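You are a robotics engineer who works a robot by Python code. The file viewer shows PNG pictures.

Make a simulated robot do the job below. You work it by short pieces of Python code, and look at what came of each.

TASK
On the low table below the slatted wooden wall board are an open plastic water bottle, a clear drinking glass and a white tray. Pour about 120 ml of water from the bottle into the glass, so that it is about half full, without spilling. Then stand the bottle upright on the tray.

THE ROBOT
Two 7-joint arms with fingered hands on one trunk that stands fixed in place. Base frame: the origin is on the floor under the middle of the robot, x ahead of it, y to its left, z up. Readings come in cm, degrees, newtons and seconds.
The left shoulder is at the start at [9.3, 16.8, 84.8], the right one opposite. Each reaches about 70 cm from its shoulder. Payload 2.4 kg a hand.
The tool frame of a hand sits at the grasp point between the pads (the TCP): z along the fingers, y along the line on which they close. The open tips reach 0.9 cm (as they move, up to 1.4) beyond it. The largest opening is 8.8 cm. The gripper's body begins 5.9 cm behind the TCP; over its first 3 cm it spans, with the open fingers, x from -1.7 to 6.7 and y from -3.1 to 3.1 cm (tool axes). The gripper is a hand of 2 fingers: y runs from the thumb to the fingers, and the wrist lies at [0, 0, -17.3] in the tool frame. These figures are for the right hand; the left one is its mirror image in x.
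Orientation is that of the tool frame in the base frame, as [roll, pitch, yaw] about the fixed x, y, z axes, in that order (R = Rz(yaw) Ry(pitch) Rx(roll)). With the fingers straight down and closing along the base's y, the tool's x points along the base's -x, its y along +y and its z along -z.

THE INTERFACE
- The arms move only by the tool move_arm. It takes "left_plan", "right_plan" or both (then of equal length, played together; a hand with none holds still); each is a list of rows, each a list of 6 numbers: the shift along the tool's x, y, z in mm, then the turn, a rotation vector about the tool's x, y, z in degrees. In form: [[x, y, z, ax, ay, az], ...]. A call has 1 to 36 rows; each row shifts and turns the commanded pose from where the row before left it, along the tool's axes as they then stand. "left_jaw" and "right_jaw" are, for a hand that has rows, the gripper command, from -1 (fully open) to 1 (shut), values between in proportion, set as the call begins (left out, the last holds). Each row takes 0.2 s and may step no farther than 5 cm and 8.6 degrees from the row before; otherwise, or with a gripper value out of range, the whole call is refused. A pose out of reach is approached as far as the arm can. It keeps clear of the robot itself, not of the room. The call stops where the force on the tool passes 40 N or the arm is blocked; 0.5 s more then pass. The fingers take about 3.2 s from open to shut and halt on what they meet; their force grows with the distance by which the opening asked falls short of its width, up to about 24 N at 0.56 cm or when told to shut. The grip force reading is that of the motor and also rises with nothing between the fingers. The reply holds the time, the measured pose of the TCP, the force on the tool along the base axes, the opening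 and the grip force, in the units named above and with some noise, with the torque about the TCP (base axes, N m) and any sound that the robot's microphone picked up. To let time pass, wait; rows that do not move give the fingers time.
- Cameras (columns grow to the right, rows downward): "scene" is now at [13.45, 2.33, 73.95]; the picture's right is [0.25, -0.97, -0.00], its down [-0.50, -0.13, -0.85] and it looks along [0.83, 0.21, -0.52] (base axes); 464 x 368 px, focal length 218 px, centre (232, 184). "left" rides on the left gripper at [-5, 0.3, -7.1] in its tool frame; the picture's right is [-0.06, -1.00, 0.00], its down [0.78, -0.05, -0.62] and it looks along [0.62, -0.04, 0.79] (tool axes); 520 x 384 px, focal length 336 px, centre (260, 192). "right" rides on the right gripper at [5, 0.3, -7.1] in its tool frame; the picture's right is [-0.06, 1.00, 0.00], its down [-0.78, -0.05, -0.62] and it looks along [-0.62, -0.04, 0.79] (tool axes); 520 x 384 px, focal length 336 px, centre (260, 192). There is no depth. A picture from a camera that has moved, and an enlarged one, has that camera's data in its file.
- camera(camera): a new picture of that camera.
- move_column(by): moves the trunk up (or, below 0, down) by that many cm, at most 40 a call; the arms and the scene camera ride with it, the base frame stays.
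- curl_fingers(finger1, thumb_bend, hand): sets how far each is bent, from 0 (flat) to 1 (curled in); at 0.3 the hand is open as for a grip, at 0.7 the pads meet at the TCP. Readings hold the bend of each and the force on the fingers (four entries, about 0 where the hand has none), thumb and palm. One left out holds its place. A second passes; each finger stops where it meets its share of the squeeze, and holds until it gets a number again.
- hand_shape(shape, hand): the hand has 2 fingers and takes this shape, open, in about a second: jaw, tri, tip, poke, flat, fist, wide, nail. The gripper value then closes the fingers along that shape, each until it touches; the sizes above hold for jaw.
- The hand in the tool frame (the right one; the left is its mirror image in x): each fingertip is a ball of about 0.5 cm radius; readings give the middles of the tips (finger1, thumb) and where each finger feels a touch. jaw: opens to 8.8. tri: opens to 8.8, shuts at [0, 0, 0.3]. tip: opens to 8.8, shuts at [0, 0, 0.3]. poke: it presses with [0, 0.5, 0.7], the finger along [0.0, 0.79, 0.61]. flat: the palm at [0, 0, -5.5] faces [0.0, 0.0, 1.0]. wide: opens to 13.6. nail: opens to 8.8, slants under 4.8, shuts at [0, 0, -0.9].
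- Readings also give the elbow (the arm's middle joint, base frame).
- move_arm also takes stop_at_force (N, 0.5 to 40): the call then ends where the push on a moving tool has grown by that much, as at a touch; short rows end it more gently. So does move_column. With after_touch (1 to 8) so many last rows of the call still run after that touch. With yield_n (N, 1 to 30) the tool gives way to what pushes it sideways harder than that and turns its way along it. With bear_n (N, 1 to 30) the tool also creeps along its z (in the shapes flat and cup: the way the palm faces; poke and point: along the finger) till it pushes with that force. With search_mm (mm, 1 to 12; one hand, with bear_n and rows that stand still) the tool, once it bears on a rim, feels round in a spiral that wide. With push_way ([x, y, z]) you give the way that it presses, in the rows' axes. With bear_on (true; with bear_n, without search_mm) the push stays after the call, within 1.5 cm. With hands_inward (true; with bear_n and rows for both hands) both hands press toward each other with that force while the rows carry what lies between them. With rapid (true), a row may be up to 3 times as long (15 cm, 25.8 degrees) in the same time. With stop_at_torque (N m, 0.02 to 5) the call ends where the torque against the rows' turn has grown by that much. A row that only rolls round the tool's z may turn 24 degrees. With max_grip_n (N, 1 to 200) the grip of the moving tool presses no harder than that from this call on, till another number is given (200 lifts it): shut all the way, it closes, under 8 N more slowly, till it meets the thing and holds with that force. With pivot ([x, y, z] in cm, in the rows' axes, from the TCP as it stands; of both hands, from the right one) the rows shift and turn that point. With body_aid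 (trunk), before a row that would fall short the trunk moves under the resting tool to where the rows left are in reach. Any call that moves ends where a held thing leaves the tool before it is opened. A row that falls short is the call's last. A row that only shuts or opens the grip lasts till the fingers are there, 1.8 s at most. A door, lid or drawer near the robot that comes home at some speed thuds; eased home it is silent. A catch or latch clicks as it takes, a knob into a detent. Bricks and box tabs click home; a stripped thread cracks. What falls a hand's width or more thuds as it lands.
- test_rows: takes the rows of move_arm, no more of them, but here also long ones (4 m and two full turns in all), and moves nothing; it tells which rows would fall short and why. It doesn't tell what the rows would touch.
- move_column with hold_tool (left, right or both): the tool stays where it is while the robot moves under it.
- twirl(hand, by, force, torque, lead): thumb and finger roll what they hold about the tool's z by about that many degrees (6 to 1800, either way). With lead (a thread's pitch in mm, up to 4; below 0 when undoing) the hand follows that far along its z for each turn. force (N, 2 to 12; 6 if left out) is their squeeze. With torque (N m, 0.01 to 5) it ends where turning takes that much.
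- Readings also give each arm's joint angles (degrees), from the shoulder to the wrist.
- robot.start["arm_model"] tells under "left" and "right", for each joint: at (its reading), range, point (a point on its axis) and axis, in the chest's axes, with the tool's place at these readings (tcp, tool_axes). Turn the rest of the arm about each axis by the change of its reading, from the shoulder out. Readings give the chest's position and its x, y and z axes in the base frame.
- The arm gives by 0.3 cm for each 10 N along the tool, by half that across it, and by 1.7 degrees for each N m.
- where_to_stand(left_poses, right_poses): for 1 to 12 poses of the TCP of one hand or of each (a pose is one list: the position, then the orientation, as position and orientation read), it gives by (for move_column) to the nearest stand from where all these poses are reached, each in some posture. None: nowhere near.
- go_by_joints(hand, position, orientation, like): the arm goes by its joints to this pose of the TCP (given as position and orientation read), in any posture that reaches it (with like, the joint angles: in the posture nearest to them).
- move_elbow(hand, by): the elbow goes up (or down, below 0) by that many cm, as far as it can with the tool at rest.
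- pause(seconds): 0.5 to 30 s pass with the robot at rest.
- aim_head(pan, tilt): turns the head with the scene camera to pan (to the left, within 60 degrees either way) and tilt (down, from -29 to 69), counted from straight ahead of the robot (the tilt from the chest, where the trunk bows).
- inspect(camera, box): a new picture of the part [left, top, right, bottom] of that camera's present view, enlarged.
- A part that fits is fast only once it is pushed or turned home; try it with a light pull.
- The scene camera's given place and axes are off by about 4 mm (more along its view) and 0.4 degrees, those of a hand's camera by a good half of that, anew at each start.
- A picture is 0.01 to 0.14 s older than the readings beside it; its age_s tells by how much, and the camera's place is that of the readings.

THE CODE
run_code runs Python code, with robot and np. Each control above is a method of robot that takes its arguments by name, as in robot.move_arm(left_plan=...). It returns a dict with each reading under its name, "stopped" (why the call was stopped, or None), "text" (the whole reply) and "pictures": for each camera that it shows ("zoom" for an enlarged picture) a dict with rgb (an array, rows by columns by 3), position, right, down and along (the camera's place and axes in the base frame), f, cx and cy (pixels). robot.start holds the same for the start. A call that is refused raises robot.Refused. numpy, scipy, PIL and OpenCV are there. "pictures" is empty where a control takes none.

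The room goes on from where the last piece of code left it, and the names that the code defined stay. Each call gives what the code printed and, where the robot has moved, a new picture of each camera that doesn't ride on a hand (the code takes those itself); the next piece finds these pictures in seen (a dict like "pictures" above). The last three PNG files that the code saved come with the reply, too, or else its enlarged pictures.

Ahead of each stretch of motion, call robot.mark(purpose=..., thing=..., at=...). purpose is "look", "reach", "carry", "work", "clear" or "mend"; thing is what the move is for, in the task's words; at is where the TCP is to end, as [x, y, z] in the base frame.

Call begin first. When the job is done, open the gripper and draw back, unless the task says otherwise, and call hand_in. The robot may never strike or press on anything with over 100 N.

Request:
begin()

```text
The code runs in /workdir/runs/start0.
time_s: 0.0
left_position: [30.16, 24.51, 89.92]
left_orientation: [-180.0, -0.1, 180.0]
left_force: [-0.3, 0.0, 0.6]
left_wrist_torque: [0.04, -0.02, 0.02]
left_opening: 8.8
left_grip_force: 0.1
left_shape: jaw
left_bend: [0.3, 0.3]
left_finger forces: [0.0, 0.0, 0.0, 0.0, 0.1, 0.0]
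left_fingertips: [[-0.07, 4.95, 0.31], [-0.05, -4.95, 0.34]]
left_joint angles: [169.1, 69.3, -106.7, 118.3, 130.3, -115.4, 145.2]
left_elbow: [15.51, 41.08, 95.04]
right_position: [38.8, -9.78, 88.31]
right_orientation: [-179.8, 0.0, -179.9]
right_force: [0.2, -1.1, 0.1]
right_wrist_torque: [-0.03, -0.01, -0.01]
right_opening: 8.79
right_grip_force: 0.1
right_shape: jaw
right_bend: [0.3, 0.3]
right_finger forces: [0.0, 0.0, 0.0, 0.1, 0.0, 0.1]
right_fingertips: [[0.0, 4.88, 0.45], [-0.03, -4.85, 0.32]]
right_joint angles: [128.1, 36.4, -70.7, 103.8, 116.1, -115.2, -13.8]
right_elbow: [30.69, -30.87, 94.13]
trunk travel left (down, up): [-8.2, 76.8]
chest position: [7.69, 0.06, 85.24]
chest axes: [[0.9548, 0.0002, -0.2972], [-0.0004, 1.0, -0.0007], [0.2972, 0.0008, 0.9548]]
head pan, tilt: [14.5, 31.1]
at 0 s; pictures: scene
```

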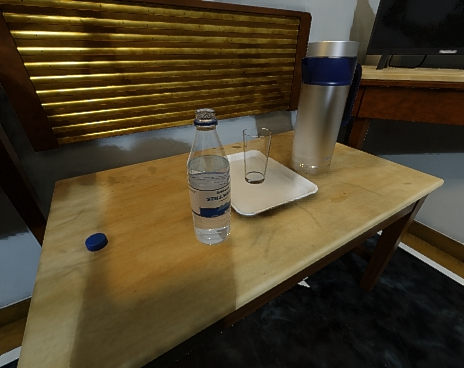

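```python
import json
print({k:(v if k!='pictures' else None) for k,v in robot.start.items()})
p=robot.start['pictures']['scene']
print({k:v for k,v in p.items() if k!='rgb'})
from PIL import Image
z=robot.inspect(camera='scene',box=[160,90,340,260])
print(z['text'])
zp=z['pictures']['zoom']
print({k:v for k,v in zp.items() if k!='rgb'}, zp['rgb'].shape)
```

```text
{'stopped': None, 'text': 'time_s: 0.0\nleft_position: [30.16, 24.51, 89.92]\nleft_orientation: [-180.0, -0.1, 180.0]\nleft_force: [-0.3, 0.0, 0.6]\nleft_wrist_torque: [0.04, -0.02, 0.02]\nleft_opening: 8.8\nleft_grip_force: 0.1\nleft_shape: jaw\nleft_bend: [0.3, 0.3]\nleft_finger forces: [0.0, 0.0, 0.0, 0.0, 0.1, 0.0]\nleft_fingertips: [[-0.07, 4.95, 0.31], [-0.05, -4.95, 0.34]]\nleft_joint angles: [169.1, 69.3, -106.7, 118.3, 130.3, -115.4, 145.2]\nleft_elbow: [15.51, 41.08, 95.04]\nright_position: [38.8, -9.78, 88.31]\nright_orientation: [-179.8, 0.0, -179.9]\nright_force: [0.2, -1.1, 0.1]\nright_wrist_torque: [-0.03, -0.01, -0.01]\nright_opening: 8.79\nright_grip_force: 0.1\nright_shape: jaw\nright_bend: [0.3, 0.3]\nright_finger forces: [0.0, 0.0, 0.0, 0.1, 0.0, 0.1]\nright_fingertips: [[0.0, 4.88, 0.45], [-0.03, -4.85, 0.32]]\nright_joint angles: [128.1, 36.4, -70.7, 103.8, 116.1, -115.2, -13.8]\nright_elbow: [30.69, -30.87, 94.13]\ntrunk travel left (down, up): [-8.2, 76.8]\nchest position: [7.69, 0.06, 85.24]\nchest axes: [[0.9548, 0.0002, -0.2972], [-0.0004, 1.0, -0.0007], [0.2972, 0.0008, 0.9548]]\nhead pan, tilt: [14.5, 31.1]', 'time_s': 0.0, 'left_position': [30.16, 24.51, 89.92], 'left_orientation': [-180.0, -0.1, 180.0], 'left_force': [-0.3, 0.0, 0.6], 'left_wrist_torque': [0.04, -0.02, 0.02], 'left_opening': 8.8, 'left_grip_force': 0.1, 'left_shape': 'jaw', 'left_bend': [0.3, 0.3], 'left_finger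 forces': [0.0, 0.0, 0.0, 0.0, 0.1, 0.0], 'left_fingertips': [[-0.07, 4.95, 0.31], [-0.05, -4.95, 0.34]], 'left_joint angles': [169.1, 69.3, -106.7, 118.3, 130.3, -115.4, 145.2], 'left_elbow': [15.51, 41.08, 95.04], 'right_position': [38.8, -9.78, 88.31], 'right_orientation': [-179.8, 0.0, -179.9], 'right_force': [0.2, -1.1, 0.1], 'right_wrist_torque': [-0.03, -0.01, -0.01], 'right_opening': 8.79, 'right_grip_force': 0.1, 'right_shape': 'jaw', 'right_bend': [0.3, 0.3], 'right_finger forces': [0.0, 0.0, 0.0, 0.1, 0.0, 0.1], 'right_fingertips': [[0.0, 4.88, 0.45], [-0.03, -4.85, 0.32]], 'right_joint angles': [128.1, 36.4, -70.7, 103.8, 116.1, -115.2, -13.8], 'right_elbow': [30.69, -30.87, 94.13], 'trunk travel left (down, up)': [-8.2, 76.8], 'chest position': [7.69, 0.06, 85.24], 'chest axes': [[0.9548, 0.0002, -0.2972], [-0.0004, 1.0, -0.0007], [0.2972, 0.0008, 0.9548]], 'head pan, tilt': [14.5, 31.1], 'pictures': None, 'arm_model': {'left': {'at': [169.05, 69.34, -106.67, 118.33, 130.29, -115.39, 145.17], 'range': [[-66.0, 170.0], [-23.0, 147.0], [-147.0, 147.0], [2.0, 144.0], [-164.0, 164.0], [-115.0, 115.0], [-172.0, 172.0]], 'point': [[1.65, 10.32, -0.03], [1.64, 16.73, -0.02], [2.17, 24.31, 2.79], [4.64, 41.09, 11.64], [8.29, 36.99, 18.06], [14.47, 24.4, 27.62], [16.12, 24.4, 22.37]], 'axis': [[0.0002, -1.0, -0.0006], [-0.9826, -0.0003, 0.1859], [-0.0654, -0.9355, -0.3472], [0.8913, 0.1017, -0.4418], [-0.3639, 0.7418, -0.5633], [-0.7827, -0.5713, -0.2468], [-0.3001, -0.0009, 0.9539]], 'slides': [False, False, False, False, False, False, False], 'tcp': [19.66, 24.41, 11.11], 'tool_axes': [[-0.9539, -0.0003, -0.3001], [-0.0005, 1.0, 0.0007], [0.3001, 0.0009, -0.9539]]}, 'right': {'at': [128.07, 36.36, -70.73, 103.76, 116.11, -115.16, -13.8], 'range': [[-66.0, 170.0], [-23.0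, 147.0], [-147.0, 147.0], [2.0, 144.0], [-164.0, 164.0], [-115.0, 115.0], [-172.0, 172.0]], 'point': [[1.65, -10.43, -0.04], [1.65, -16.84, -0.04], [6.78, -21.65, 4.0], [19.39, -30.79, 15.11], [21.85, -24.85, 20.59], [23.16, -9.93, 28.57], [24.81, -9.93, 23.33]], 'axis': [[0.0002, -1.0, -0.0006], [0.6198, 0.0006, -0.7848], [0.6321, -0.5931, 0.4987], [-0.7385, -0.2663, 0.6194], [0.0775, 0.8791, 0.4704], [0.9264, -0.2379, 0.2918], [0.3005, 0.0001, -0.9538]], 'slides': [False, False, False, False, False, False, False], 'tcp': [28.36, -9.93, 12.07], 'tool_axes': [[-0.9538, -0.0006, -0.3005], [-0.0006, 1.0, -0.0001], [0.3005, 0.0001, -0.9538]]}}}
{'position': array([13.45,  2.33, 73.95]), 'right': array([ 2.512e-01, -9.679e-01, -4.000e-04]), 'down': array([-0.504 , -0.1304, -0.8538]), 'along': array([ 0.8264,  0.2146, -0.5206]), 'f': 217.6, 'cx': 232.0, 'cy': 184.0, 'age_s': 0.07}
2.16 times; it has an f, cx and cy of its own
{'position': array([13.45,  2.33, 73.95]), 'right': array([ 2.512e-01, -9.679e-01, -4.000e-04]), 'down': array([-0.504 , -0.1304, -0.8538]), 'along': array([ 0.8264,  0.2146, -0.5206]), 'f': 471.0, 'cx': 193.0, 'cy': 203.5, 'age_s': 0.07} (368, 464, 3)
at 0 s; pictures: 002_zoom.png
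```

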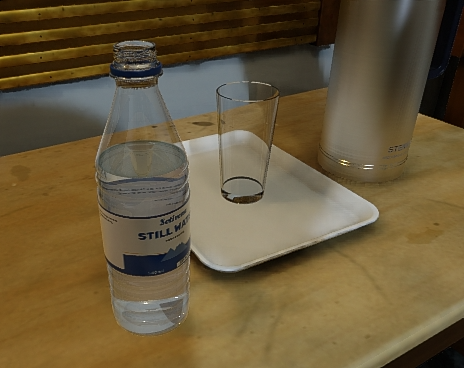

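```python
def save(p,name,scale=1):
    im=Image.fromarray(np.asarray(p['rgb']).astype(np.uint8))
    if scale!=1: im=im.resize((int(im.width*scale),int(im.height*scale)),Image.LANCZOS)
    im.save(name)
L0=robot.camera(camera='left')['pictures']['left']
R0=robot.camera(camera='right')['pictures']['right']
S0=robot.camera(camera='scene')['pictures']['scene']
for p in (L0,R0,S0): print({k:v for k,v in p.items() if k!='rgb'})
save(L0,'L0.png',2);save(R0,'R0.png',2);save(S0,'S0.png',2)
```

```text
{'position': array([35.14, 24.99, 97.07]), 'right': array([ 0.063 , -0.998 ,  0.0014]), 'down': array([-0.7834, -0.0486,  0.6196]), 'along': array([-0.6183, -0.0402, -0.7849]), 'f': 336.1, 'cx': 260.0, 'cy': 192.0, 'age_s': 0.066}
{'position': array([33.7 , -9.43, 95.33]), 'right': array([ 6.100e-02,  9.981e-01, -8.000e-04]), 'down': array([ 0.7837, -0.0474,  0.6193]), 'along': array([ 0.6181, -0.0384, -0.7851]), 'f': 336.1, 'cx': 260.0, 'cy': 192.0, 'age_s': 0.078}
{'position': array([13.45,  2.33, 73.95]), 'right': array([ 2.512e-01, -9.679e-01, -4.000e-04]), 'down': array([-0.504 , -0.1304, -0.8538]), 'along': array([ 0.8264,  0.2146, -0.5206]), 'f': 217.6, 'cx': 232.0, 'cy': 184.0, 'age_s': 0.07}
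at 0 s; pictures: L0.png, R0.png, S0.png
```

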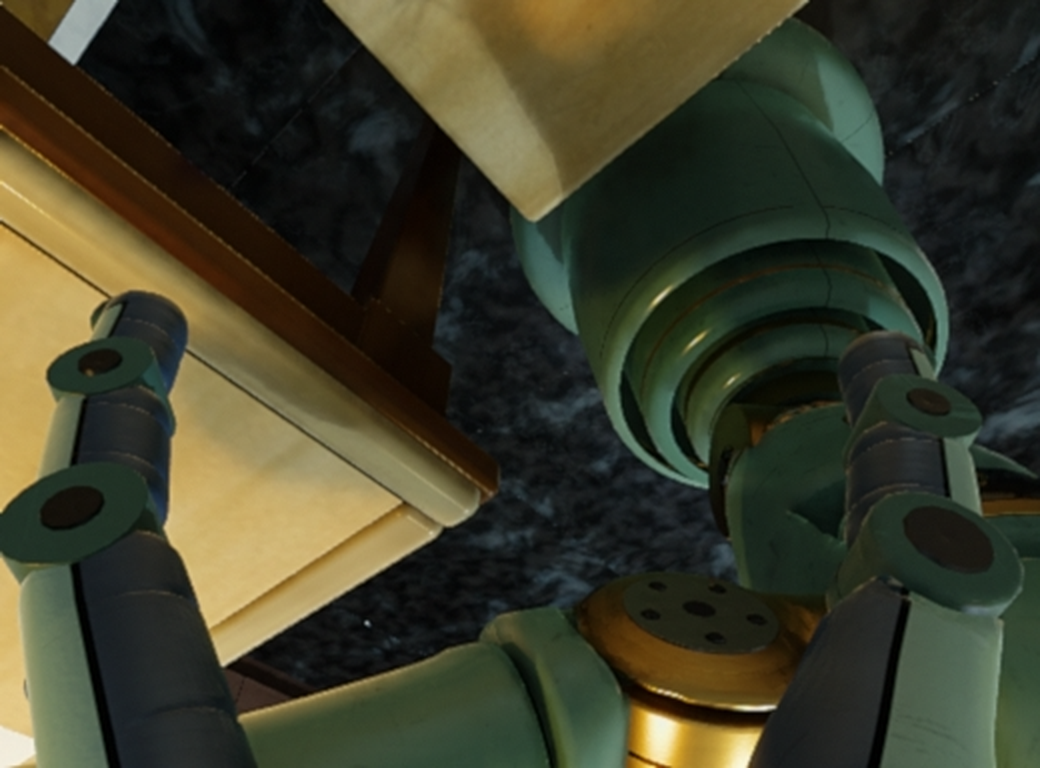

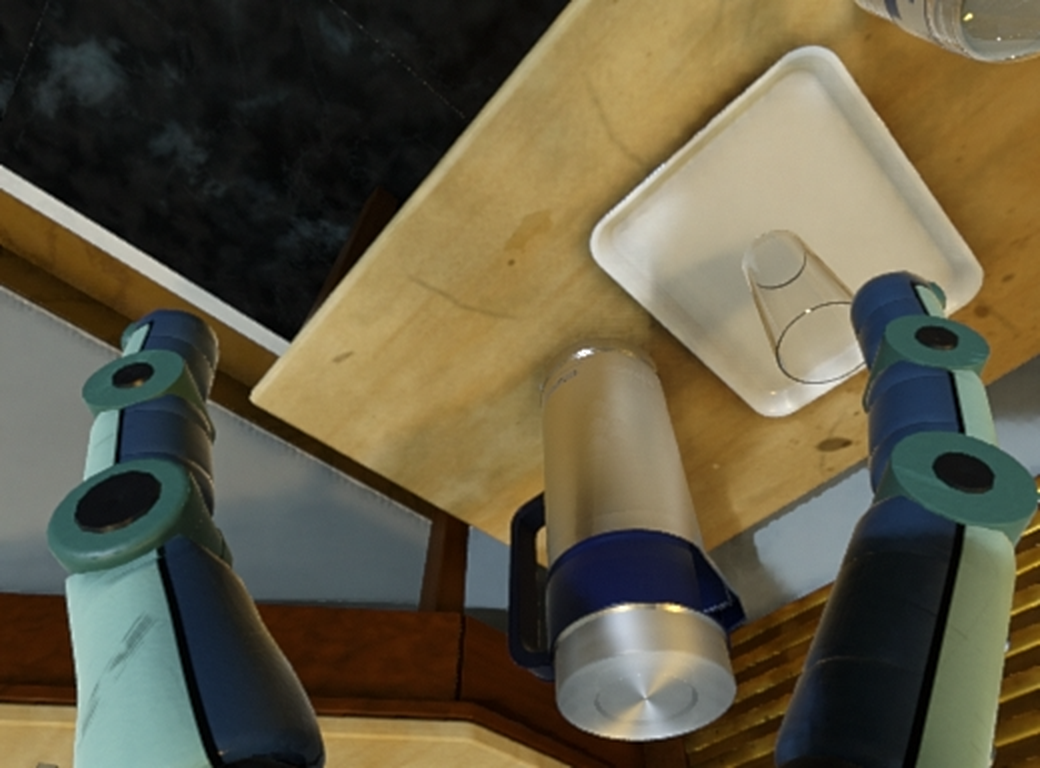

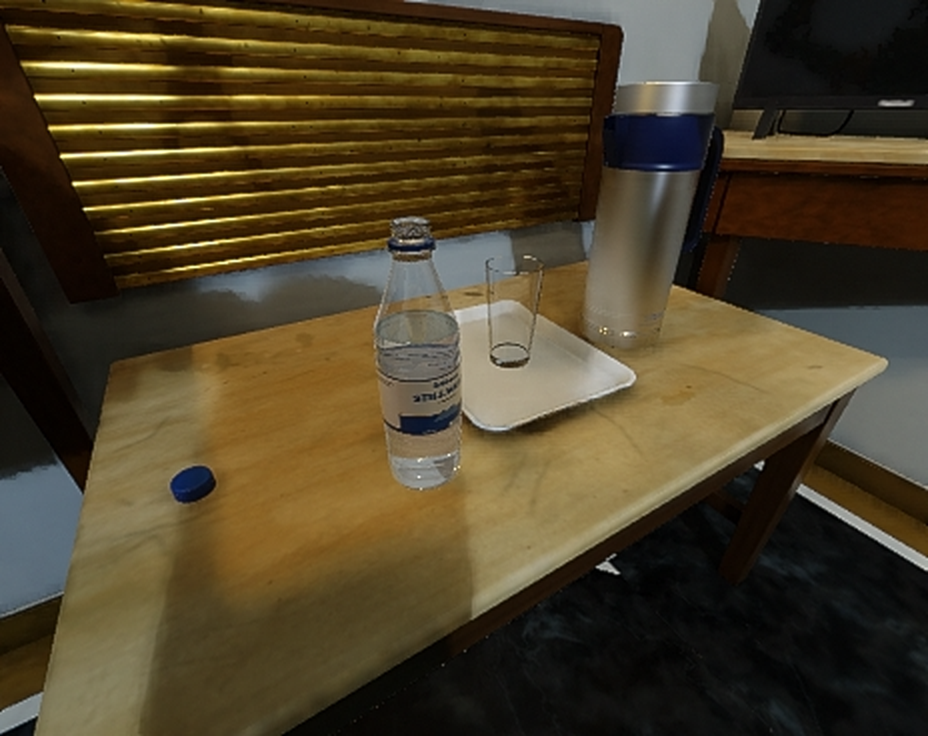

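```python
def ray(p,u,v):
    d=np.array(p['along'])+np.array(p['right'])*(u-p['cx'])/p['f']+np.array(p['down'])*(v-p['cy'])/p['f']
    return np.array(p['position'],float), d/np.linalg.norm(d)
def proj(p,X):
    d=np.asarray(X,float)-np.array(p['position'])
    z=d@np.array(p['along'])
    return np.stack([p['cx']+p['f']*(d@np.array(p['right']))/z, p['cy']+p['f']*(d@np.array(p['down']))/z],-1)
def tri(*obs):
    A=np.zeros((3,3));b=np.zeros(3)
    rs=[ray(*o) for o in obs]
    for o,d in rs:
        M=np.eye(3)-np.outer(d,d);A+=M;b+=M@o
    X=np.linalg.solve(A,b)
    return X,[round(float(np.linalg.norm(np.cross(X-o,d))),2) for o,d in rs]
def onz(p,u,v,z):
    o,d=ray(p,u,v);return o+d*(z-o[2])/d[2]
print('table corner',tri((S0,888/2,364/2),(R0,250/2,397/2)))
print('tray corner right',tri((S0,636/2,378/2),(R0,591/2,245/2)))
print('tray corner front',tri((S0,490/2,430/2),(R0,815/2,46/2)))
print('glass base',tri((S0,510/2,355/2),(R0,776/2,259/2)))
print('glass rim',tri((S0,514/2,263/2),(R0,826/2,342/2)))
Zg=robot.inspect(camera='scene',box=[222,120,302,190])['pictures']['zoom']
ZRg=robot.inspect(camera='right',box=[350,100,460,200])['pictures']['zoom']
Zb=robot.inspect(camera='scene',box=[150,100,270,250])['pictures']['zoom']
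save(Zg,'Zg.png',2);save(ZRg,'ZRg.png',2);save(Zb,'Zb.png',2.5)
```

```text
table corner (array([ 72.83104213, -37.76925631,  45.63226803]), [0.03, 0.03])
tray corner right (array([57.57909093, -5.67900612, 47.9666531 ]), [0.25, 0.25])
tray corner front (array([44.32629806,  8.24359329, 48.40141573]), [0.42, 0.42])
glass base (array([59.84366327,  8.81077542, 47.63243703]), [0.31, 0.31])
glass rim (array([59.9321113 ,  8.86476919, 59.0421506 ]), [0.13, 0.13])
at 0 s; pictures: Zg.png, ZRg.png, Zb.png
```

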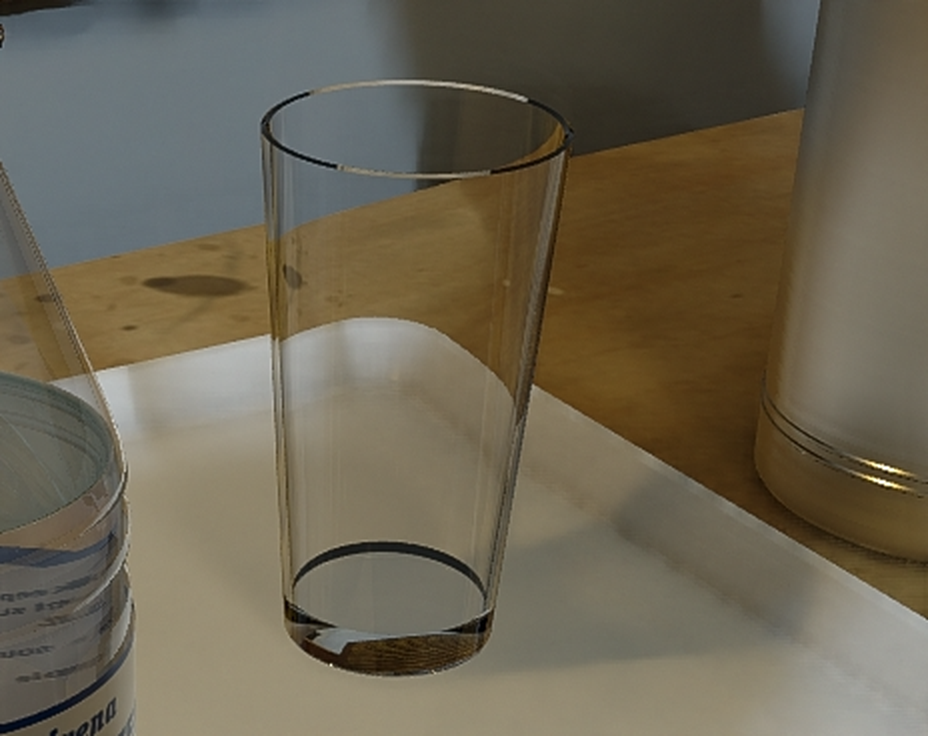

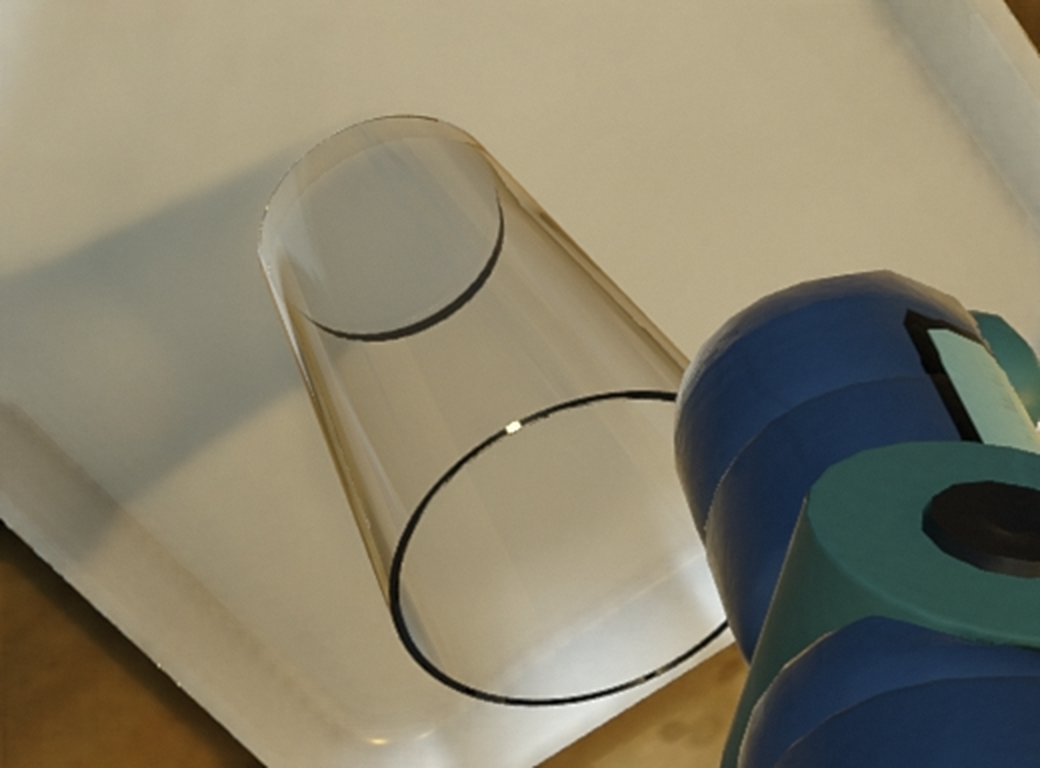

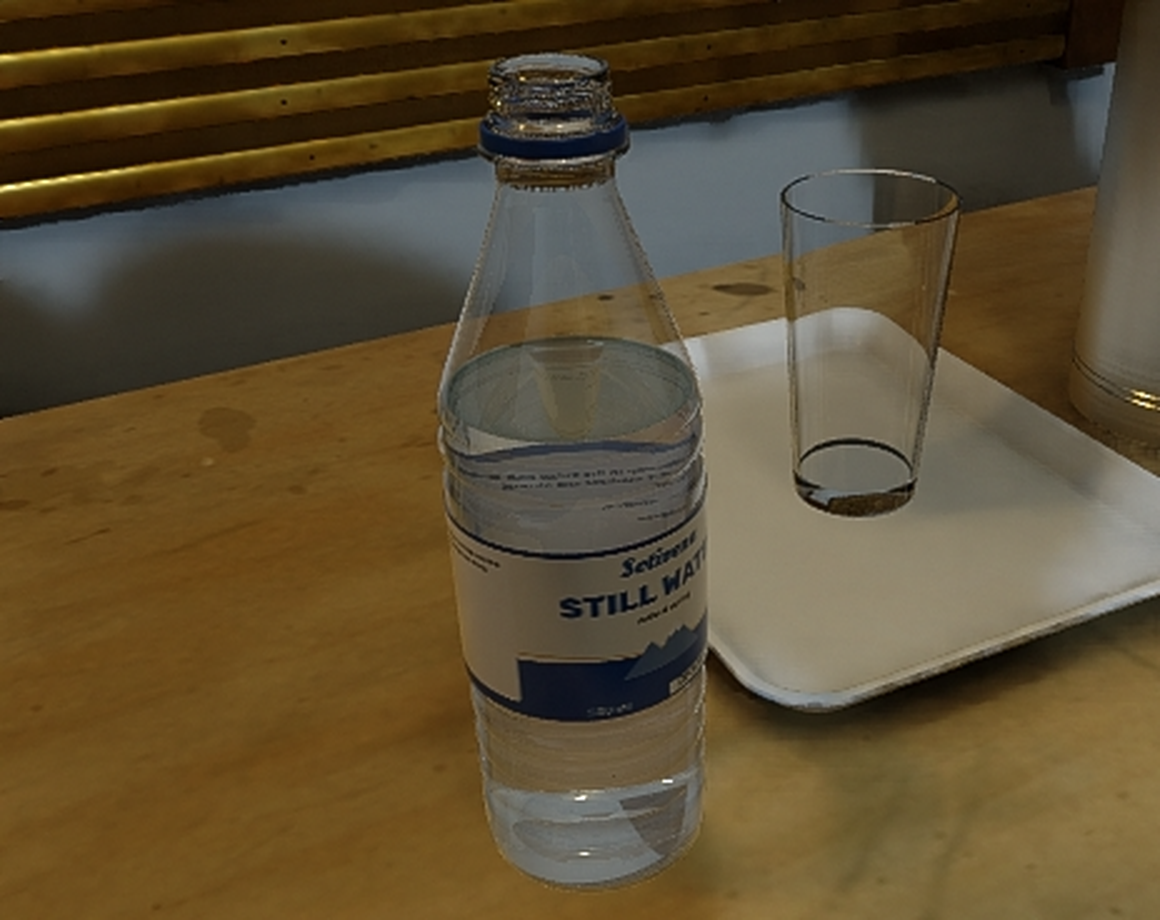

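```python
from scipy.optimize import least_squares
def fitcircle(obs,x0,fixz=None):
    def res(x):
        z=x[2] if fixz is None else fixz
        r=[]
        for p,pts,s in obs:
            th=np.linspace(0,2*np.pi,2000)
            C=np.stack([x[0]+x[3]*np.cos(th),x[1]+x[3]*np.sin(th),z+0*th],-1)
            U=proj(p,C)
            for u,v in pts:
                r.append(np.min(np.linalg.norm(U-np.array([u,v])/s,axis=1))/p['f']*50)
        return r
    o=least_squares(res,x0,diff_step=1e-4)
    return o.x.round(2),np.abs(o.fun).max()
rimS=[(261,127),(310,91),(400,79),(500,89),(550,108),(574,135),(540,163),(490,175),(430,178),(337,170),(290,153)]
rimR=[(389,595),(410,515),(460,457),(513,423),(570,400),(640,390),(405,650),(460,692),(540,707),(620,693),(700,650)]
print(fitcircle([(Zg,rimS,2),(ZRg,rimR,2)],[59.9,8.8,59,3.2]))
baseS=[(284,625),(300,652),(340,670),(390,676),(440,671),(480,653),(493,630)]
baseR=[(258,245),(268,203),(300,158),(350,125),(405,114),(450,123)]
print(fitcircle([(Zg,baseS,2),(ZRg,baseR,2)],[59.9,8.8,47,2.4]))
inS=[(293,590),(320,557),(385,541),(450,557),(485,595)]
inR=[(503,215),(495,265),(460,308),(410,336),(370,341),(320,326)]
print(fitcircle([(Zg,inS,2),(ZRg,inR,2)],[59.9,8.8,48,2.2]))
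print('spot',tri((Zg,197/2,285/2),(R0,833/2,444/2)))
print('spot2',tri((S0,689/2,387/2),(R0,512/2,262/2)))
Z1=robot.inspect(camera='scene',box=[290,150,400,230])['pictures']['zoom']
Z2=robot.inspect(camera='right',box=[190,70,330,180])['pictures']['zoom']
Z3=robot.inspect(camera='right',box=[380,0,520,100])['pictures']['zoom']
save(Z1,'Z1.png',2);save(Z2,'Z2.png',2);save(Z3,'Z3.png',2)
```

```text
(array([60.4 ,  9.02, 58.78,  3.26]), np.float64(0.3543231022504925))
(array([60.19,  8.87, 46.8 ,  2.37]), np.float64(0.3194040386628317))
(array([60.17,  8.92, 47.82,  2.35]), np.float64(0.29179436115600416))
spot (array([81.9138167 , 18.72390686, 46.04456958]), [0.29, 0.29])
spot2 (array([ 59.45406789, -11.84914512,  46.53481997]), [0.17, 0.17])
at 0 s; pictures: Z1.png, Z2.png, Z3.png
```

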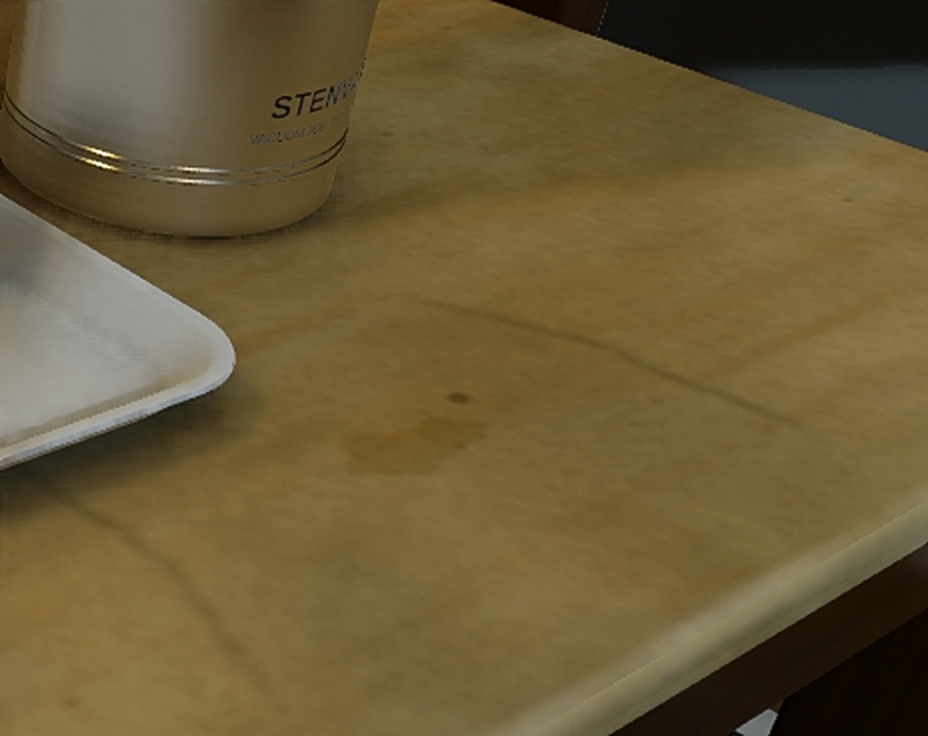

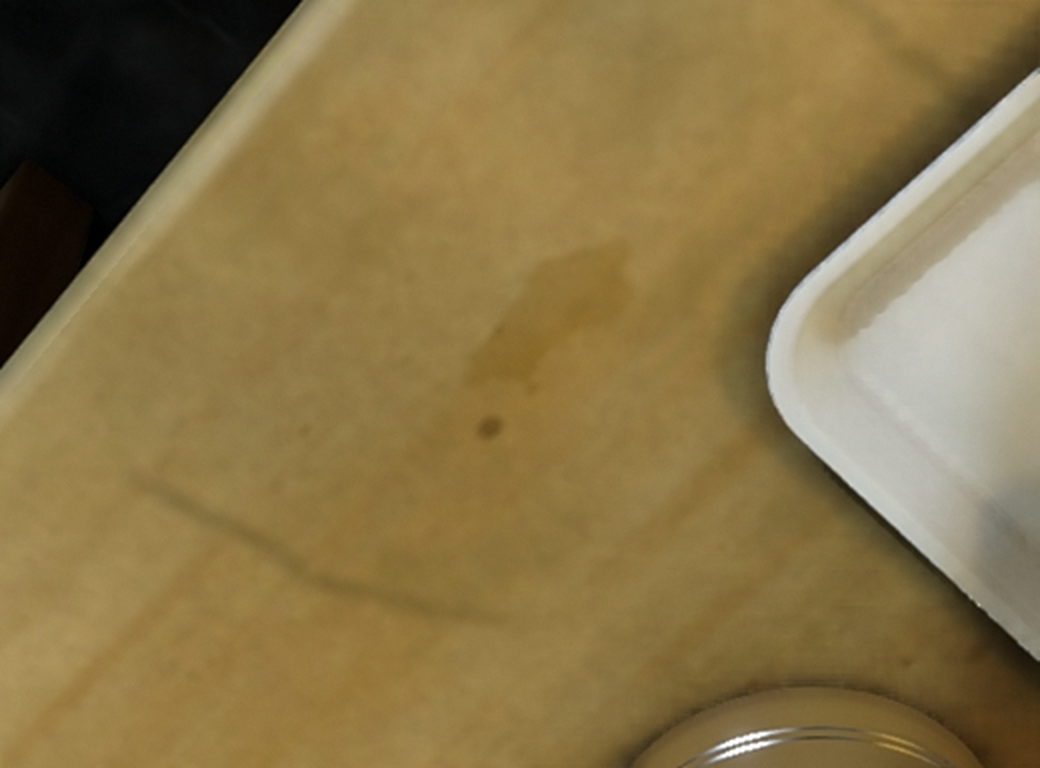

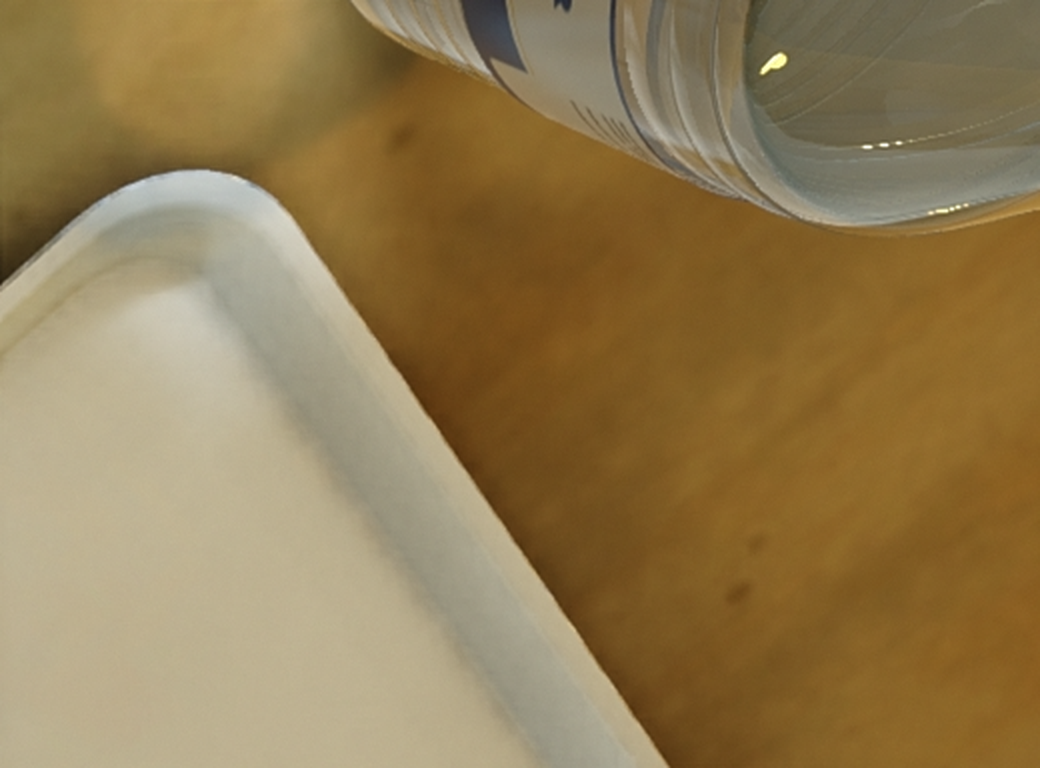

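```python
print('spot2',tri((Z1,459/2,398/2),(Z2,489/2,427/2)))
print('kink',tri((Z1,615/2,349/2),(Z2,310/2,576/2)))
print('corner L', onz(L0,532/2,221/2,46.2))
ZT=46.3
for n,(u,v) in dict(tl=(110,362),tr=(888,364),bl=(35,735),bfront=(305,735),cap=(193,490)).items(): print(n,onz(S0,u/2,v/2,ZT).round(1))
for n,(u,v) in dict(a=(815,46),b=(591,245),c=(775,416),d=(984,275)).items(): print('tray',n,onz(R0,u/2,v/2,48.0).round(1))
# bottle base
bb=[(486,838),(505,868),(545,886),(590,891),(640,882),(680,860),(702,828)]
for z in (46,46.3,46.6): print(z,fitcircle([(Zb,bb,2.5)],[40,14,z,3],fixz=z))
Zb1=robot.inspect(camera='scene',box=[172,102,244,164])['pictures']['zoom']
Zb2=robot.inspect(camera='scene',box=[172,145,248,210])['pictures']['zoom']
Zb3=robot.inspect(camera='scene',box=[176,190,250,252])['pictures']['zoom']
save(Zb1,'Zb1.png',2);save(Zb2,'Zb2.png',2);save(Zb3,'Zb3.png',2)
```

```text
spot2 (array([ 59.53551334, -11.89557549,  46.45599394]), [0.14, 0.14])
kink (array([ 63.2767203 , -16.52795149,  46.46276575]), [0.16, 0.16])
corner L [11.8999812  22.47504707 46.2       ]
tl [47.7 56.9 46.3]
tr [ 71.4 -36.9  46.3]
bl [16.9 25.9 46.3]
bfront [20.4 12.5 46.3]
cap [32.7 30.7 46.3]
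tray a [44.5  8.8 48. ]
tray b [57.7 -5.4 48. ]
tray c [76.2 11.7 48. ]
tray d [62.2 25.7 48. ]
46 (array([40.87, 13.14, 46.  ,  3.31]), np.float64(0.06651271449195056))
46.3 (array([40.57, 13.02, 46.3 ,  3.28]), np.float64(0.0639120254047338))
46.6 (array([40.28, 12.91, 46.6 ,  3.24]), np.float64(0.06348072274499393))
at 0 s; pictures: Zb1.png, Zb2.png, Zb3.png
```

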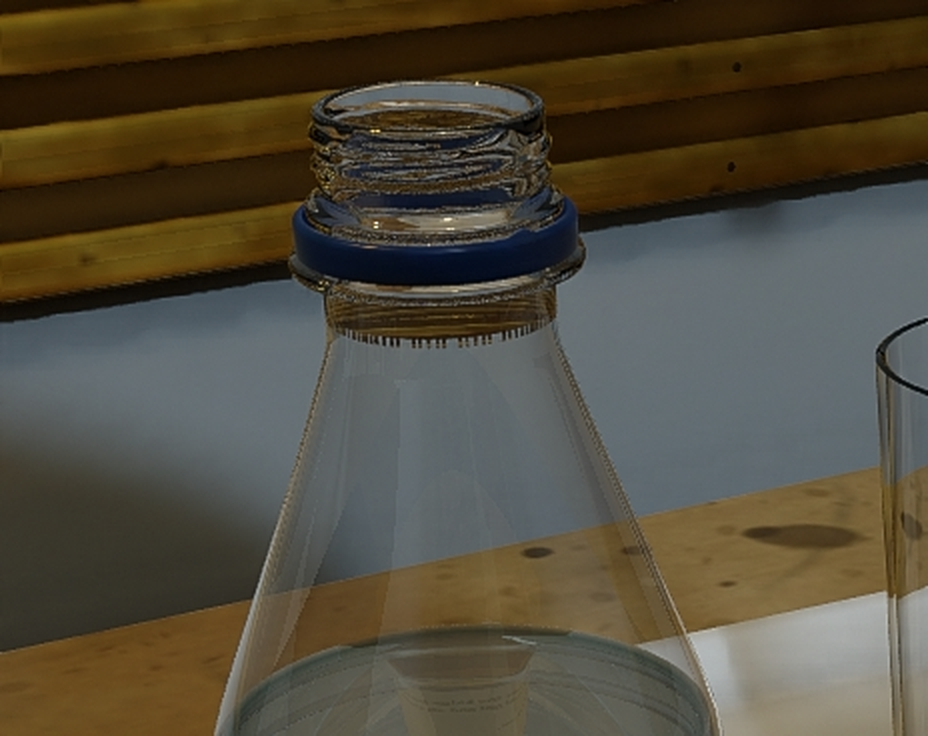

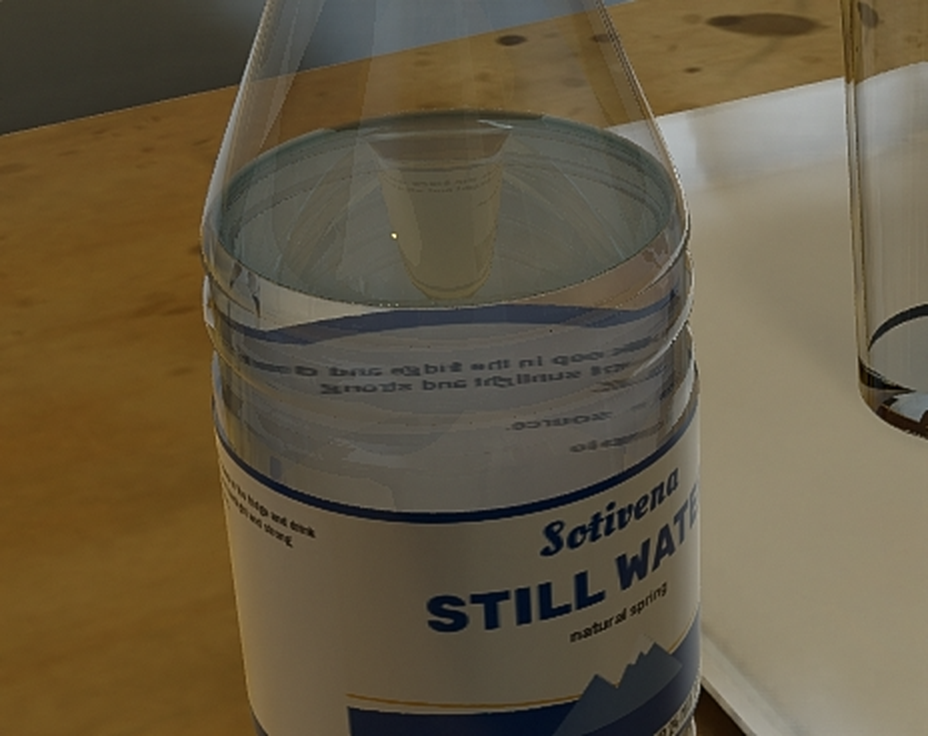

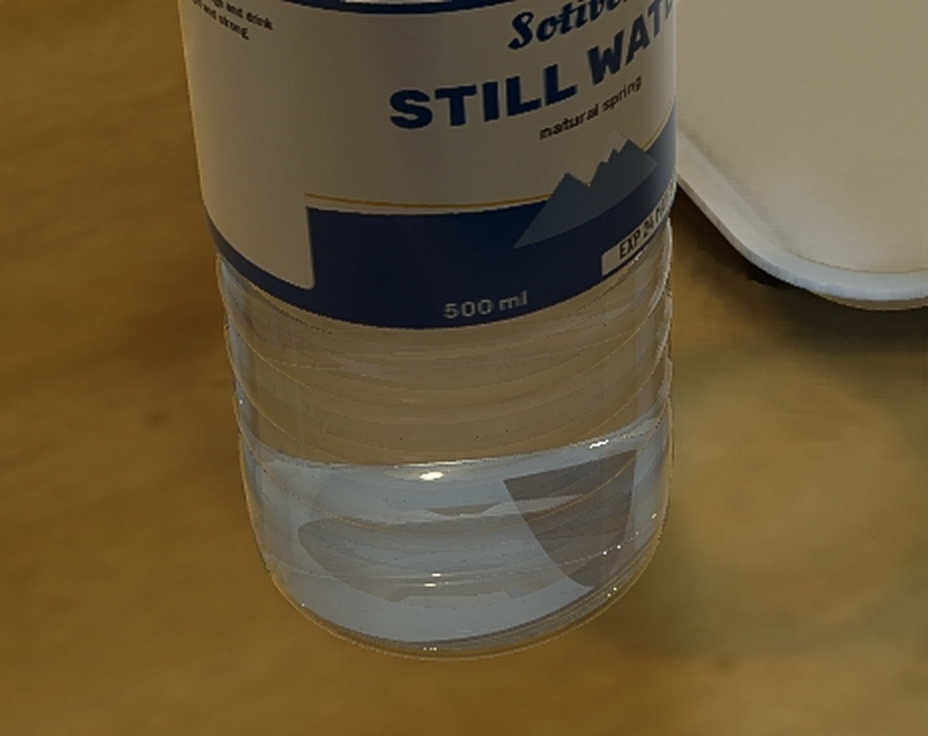

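```python
def sil(p,u,v,c):
    o,d=ray(p,u,v)
    t=((np.array(c)-o[:2])@d[:2])/(d[:2]@d[:2])
    X=o+t*d
    return np.linalg.norm(X[:2]-c),X[2]
pts=[(Zb2,218,450),(Zb2,247,690),(Zb2,700,450),(Zb2,700,680),(Z3,530,105),(Z3,650,163)]
o=least_squares(lambda x:[sil(p,u/2,v/2,x[:2])[0]-x[2] for p,u,v in pts],[40,13,3.2]);print(o.x,o.fun)
BC=o.x[:2]
prof=[(Zb1,310,112),(Zb1,545,105),(Zb1,289,262),(Zb1,586,252),(Zb1,326,320),(Zb1,557,315),(Zb1,290,487),(Zb1,625,487),(Zb1,250,610),(Zb1,678,610),(Zb2,214,165),(Zb2,675,165),(Zb2,201,235),(Zb2,691,225),(Zb2,203,305),(Zb2,694,295),(Zb2,212,380),(Zb2,699,385),(Zb2,216,425),(Zb3,205,215),(Zb3,675,200),(Zb3,240,450),(Zb3,672,450),(Zb3,255,535),(Zb3,666,520)]
for p,u,v in prof: print((u,v),np.round(sil(p,u/2,v/2,BC),2))
def circ_z(p,pts,s,c,r0,z0):
    def res(x):
        th=np.linspace(0,2*np.pi,3000)
        U=proj(p,np.stack([c[0]+x[1]*np.cos(th),c[1]+x[1]*np.sin(th),x[0]+0*th],-1))
        return [np.min(np.linalg.norm(U-np.array([u,v])/s,axis=1)) for u,v in pts]
    o=least_squares(res,[z0,r0],diff_step=1e-4);return o.x.round(2),o.fun.round(1)
print('mouth',circ_z(Zb1,[(310,112),(545,105),(430,79),(430,140)],2,BC,1.3,67))
print('water',circ_z(Zb2,[(214,225),(678,205),(450,110),(450,306)],2,BC,3.1,61))
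print('labeltop',circ_z(Zb2,[(216,425),(450,512),(697,410)],2,BC,3.1,57))
print('labelbot',circ_z(Zb3,[(215,250),(440,328),(672,225)],2,BC,3.1,52))
print('bot',circ_z(Zb3,[(440,660),(320,625),(600,615)],2,BC,3.1,46.5))
```

```text
[39.72824925 12.61968648  3.17210009] [-0.00393184  0.00393653  0.00607477 -0.00610387 -0.01623392  0.01625834]
(310, 112) [ 1.26 67.57]
(545, 105) [ 1.2  67.57]
(289, 262) [ 1.62 66.01]
(586, 252) [ 1.59 66.01]
(326, 320) [ 1.28 65.36]
(557, 315) [ 1.24 65.32]
(290, 487) [ 1.84 63.49]
(625, 487) [ 1.94 63.32]
(250, 610) [ 2.43 62.06]
(678, 610) [ 2.52 61.81]
(214, 165) [ 2.8  61.19]
(675, 165) [ 2.88 60.88]
(201, 235) [ 3.05 60.28]
(691, 225) [ 3.07 60.06]
(203, 305) [ 3.13 59.31]
(694, 295) [ 3.11 59.06]
(212, 380) [ 3.14 58.23]
(699, 385) [ 3.17 57.72]
(216, 425) [ 3.15 57.56]
(205, 215) [ 3.16 52.86]
(675, 200) [ 3.15 52.54]
(240, 450) [ 3.08 48.67]
(672, 450) [ 3.1  47.99]
(255, 535) [ 3.01 47.01]
(666, 520) [ 3.  46.6]
mouth (array([65.98,  7.02]), array([ 1. ,  1. , 14.2, 16.3]))
water (array([60.42,  2.89]), array([0. , 1.1, 1.2, 1.3]))
labeltop (array([57.82,  3.21]), array([0.9, 0.3, 1.1]))
labelbot (array([53.09,  3.31]), array([1.3, 0.2, 1.5]))
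bot (array([46.85,  2.91]), array([0.4, 0.5, 0.8]))
at 0 s; pictures: none, as the robot has not moved
```

```python
from scipy.spatial.transform import Rotation as Rot, Slerp
ZT=46.4
for z in (60,65,70,75,78):
    print(z,[onz(L0,u/2,v/2,z).round(1)[:2] for u,v in [(478,505),(0,130),(228,665),(498,470),(0,10)]])
print('leg at floor',onz(L0,450/2,130/2,0))
print('flask base',fitcircle([(Z1,[(0,168),(60,210),(200,236),(290,226),(332,190)],2),(Z2,[(640,762),(720,702),(810,686),(900,700),(975,755)],2)],[71,-2,46.4,5]))
print('flask top',tri((S0,665/2,84/2),(R0,645/2,690/2)))
# retained volume vs tilt
H=21.15
ph=np.array([0.15,0.6,1.5,12.8,13.8,14.6,18.95,H]); pr=np.array([2.7,3.0,3.1,3.12,3.06,2.84,1.26,1.23])-0.08
pr[-2:]=1.08
g=np.arange(-3.2,3.2,0.05)+0.025; hh=np.arange(0.15,H,0.05)+0.025
Y,HH=np.meshgrid(g,hh); RR=np.interp(HH,ph,pr); W=2*np.sqrt(np.clip(RR**2-Y**2,0,None))*0.05*0.05
print('total',W.sum(),'V0',W[HH<14.02].sum())
def ret(th):
    t=np.radians(th); z=HH*np.cos(t)-Y*np.sin(t); zl=H*np.cos(t)-1.08*np.sin(t)
    return W[z<zl].sum()
print([(t,round(ret(t))) for t in list(range(50,70,4))+list(range(70,91,1))])
```

```text
60 [array([-6.9, 25.7]), array([21.7, 52.3]), array([-33.4,  51.3]), array([-2.7, 24.3]), array([27.6, 49.9])]
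65 [array([-1.2, 25.6]), array([23.5, 48.6]), array([-24.1,  47.7]), array([ 2.4, 24.4]), array([28.6, 46.5])]
70 [array([ 4.5, 25.5]), array([25.3, 44.9]), array([-14.9,  44.2]), array([ 7.5, 24.5]), array([29.6, 43.2])]
75 [array([10.1, 25.4]), array([27.1, 41.2]), array([-5.7, 40.6]), array([12.6, 24.6]), array([30.6, 39.8])]
78 [array([13.5, 25.4]), array([28.2, 39. ]), array([-0.1, 38.5]), array([15.7, 24.6]), array([31.2, 37.8])]
leg at floor [ 3.81971216 32.80874312  0.        ]
flask base (array([73.16, -4.59, 46.27,  5.69]), np.float64(0.2494424820727179))
flask top (array([72.30957923, -4.50169563, 75.62986541]), [0.01, 0.01])
total 472.541321518559 V0 395.6486245071286
[(50, 468), (54, 467), (58, 465), (62, 460), (66, 451), (70, 437), (71, 432), (72, 426), (73, 420), (74, 413), (75, 404), (76, 395), (77, 384), (78, 371), (79, 355), (80, 337), (81, 318), (82, 297), (83, 276), (84, 254), (85, 232), (86, 210), (87, 188), (88, 166), (89, 144), (90, 122)]
at 0 s; pictures: none, as the robot has not moved
```

```python
AM=robot.start['arm_model']['right']
def chest(st): return np.array(st['chest position']),np.array(st['chest axes']).T
def fk(q,st=robot.start):
    cp,cR=chest(st)
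    R=np.eye(3);t=np.zeros(3);pts=[]
    for i in range(7):
        a=np.array(AM['axis'][i]);a=a/np.linalg.norm(a);p=np.array(AM['point'][i])
        pts.append(cp+cR@(R@p+t))
        Ri=Rot.from_rotvec(a*np.radians(q[i]-AM['at'][i])).as_matrix()
        t=t+R@(p-Ri@p);R=R@Ri
    return cp+cR@(R@np.array(AM['tcp'])+t), cR@R@np.array(AM['tool_axes']).T, np.array(pts)
print(fk(AM['at']))
lo,hi=np.array(AM['range']).T
def ik(P,R,q0,st=robot.start,w=0.003):
    q0=np.clip(q0,lo+.01,hi-.01)
    def res(q):
        p,r,_=fk(q,st)
        return np.r_[p-P,np.degrees(Rot.from_matrix(r@R.T).as_rotvec())*0.3,w*(q-q0)]
    o=least_squares(res,q0,bounds=(lo,hi));return o.x,np.linalg.norm(o.fun[:6])
def Rside(yaw,up=True,pitch=0):
    y=np.radians(yaw);p=np.radians(pitch)
    z=np.array([np.cos(y)*np.cos(p),np.sin(y)*np.cos(p),-np.sin(p)])
    yy=np.array([np.sin(y),-np.cos(y),0])*(1 if up else -1)
    return np.stack([np.cross(yy,z),yy,z],1)
def pose(st): return np.array(st['right_position'],float),Rot.from_euler('xyz',st['right_orientation'],degrees=True).as_matrix()
def eul(R): return Rot.from_matrix(R).as_euler('xyz',degrees=True)
def rows_from(P0,R0,path):
    rows=[]
    for P,R in path:
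        rows.append([float(x) for x in np.r_[R0.T@(P-P0)*10,np.degrees(Rot.from_matrix(R0.T@R).as_rotvec())]]);P0,R0=P,R
    return rows
def slerp(Ra,Rb,s): return Rot.from_rotvec(Rot.from_matrix(Rb@Ra.T).as_rotvec()*s).as_matrix()@Ra
def sm(s): s=np.clip(s,0,1);return s*s*(3-2*s)
P0,Rs=pose(robot.start)
rng=np.random.default_rng(0)
for up in (True,False):
    print('camera up',up)
    Rg=Rside(45,up);Pg=np.array([39.7,12.6,56.1]);Pp=Pg-10*Rg[:,2]
    path=[(P0+(Pp-P0)*s,slerp(Rs,Rg,s)) for s in np.linspace(0,1,21)[1:]]+[(Pg,Rg)]
    R1=Rside(-5,up)
    path+=[(np.array([58,-3,60.]),R1)]
    for t in (30,60,85): path.append((np.array([59,-4.7,60.]),Rot.from_rotvec(-R1[:,2]*np.radians(t)).as_matrix()@R1))
    q=np.array(AM['at'])
    for i,(P,R) in enumerate(path):
        q,e=ik(P,R,q)
        if i%4==3 or i>19: print(i,q.round(0),round(e,2),fk(q)[2][3].round(0))
    print(robot.test_rows(right_plan=rows_from(P0,Rs,path))['text'])
```

```text
(array([38.359304, -9.854672, 88.342795]), array([[-9.9999660e-01, -1.0026000e-03,  3.4480000e-03],
       [-1.0311600e-03,  9.9999980e-01, -6.0294000e-04],
       [-3.4476200e-03, -6.1716000e-04, -9.9999691e-01]]), array([[  9.257704, -10.369702,  84.718729],
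       [  9.260268, -16.779702,  84.723216],
       [ 15.361004, -21.585444,  87.059339],
       [ 30.70658 , -30.714034,  93.925873],
       [ 34.681668, -24.769158,  98.422907],
       [ 38.298144,  -9.842512, 105.642435],
       [ 38.316236,  -9.846374, 100.148903]]))
camera up True
3 [115.  46. -71. 115. 117. -91.   5.] 0.0 [ 30. -34.  89.]
7 [ 99.  56. -73. 128. 108. -61.  22.] 0.0 [ 26. -38.  83.]
11 [ 78.  61. -78. 137.  77. -29.  48.] 0.0 [ 23. -39.  78.]
15 [ 27.  46. -54. 134.  29. -19.  77.] 0.0 [ 14. -35.  65.]
19 [ -2.  20. -42. 116.  17.   1.  74.] 0.0 [  3. -24.  59.]
20 [ 29.  16. -64.  99. 106.  19.   1.] 0.03 [ 16. -22.  59.]
21 [ 39.   5. -43.  82. 113.  46.  -7.] 0.0 [ 21. -17.  60.]
22 [ 43.  10. -47.  81. 118.  49. -34.] 0.0 [ 23. -20.  61.]
23 [ 46.  13. -53.  81. 121.  53. -61.] 0.0 [ 24. -21.  62.]
24 [ 49.  15. -58.  81. 124.  56. -83.] 0.0 [ 25. -21.  63.]
every row is in reach
right fingertips at the last pose, as now bent (base frame): [[59.2, -5.2, 64.9], [59.2, -4.3, 55.2]]
camera up False
3 [120.  42. -71. 127.  99. -97. -10.] 0.0 [ 30. -33.  90.]
7 [108.  42. -77. 144.  69. -86.  -3.] 0.78 [ 31. -33.  86.]
11 [ 81.  38. -81. 144.  26. -81. -12.] 3.8 [ 30. -31.  75.]
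15 [ 48.  42. -86. 141. -30. -59. -16.] 0.0 [ 21. -33.  66.]
19 [ 39.  37. -91. 116. -79. -43.  15.] 0.0 [ 18. -31.  63.]
20 [ 47.  20. -87.  99. -69. -37.  14.] 0.0 [ 23. -24.  62.]
21 [ 53.  15. -66.  82. -53. -62.   4.] 0.0 [ 26. -21.  64.]
22 [ 58.  19. -72.  81. -49. -63. -21.] 0.0 [ 27. -23.  65.]
23 [ 62.  20. -79.  81. -45. -67. -48.] 0.0 [ 28. -23.  67.]
24 [ 66.  20. -85.  81. -42. -70. -70.] 0.0 [ 29. -24.  68.]
right hand would fall short: row 8, 9, 10, 11, 12, 13, 14, 15, 16, 17, 18, 19, 20, 21, 22 (row 8: joint 4 at its end (1 is at the shoulder); short by 1.3 cm and 4.0 degrees; another posture of the arm reaches the last pose; with body_aid the robot looks for a place from which the rows are in reach)
right fingertips at the last pose, as now bent (base frame): [[59.3, -4.4, 55.1], [59.1, -5.2, 64.9]]
at 0 s; pictures: scene
```

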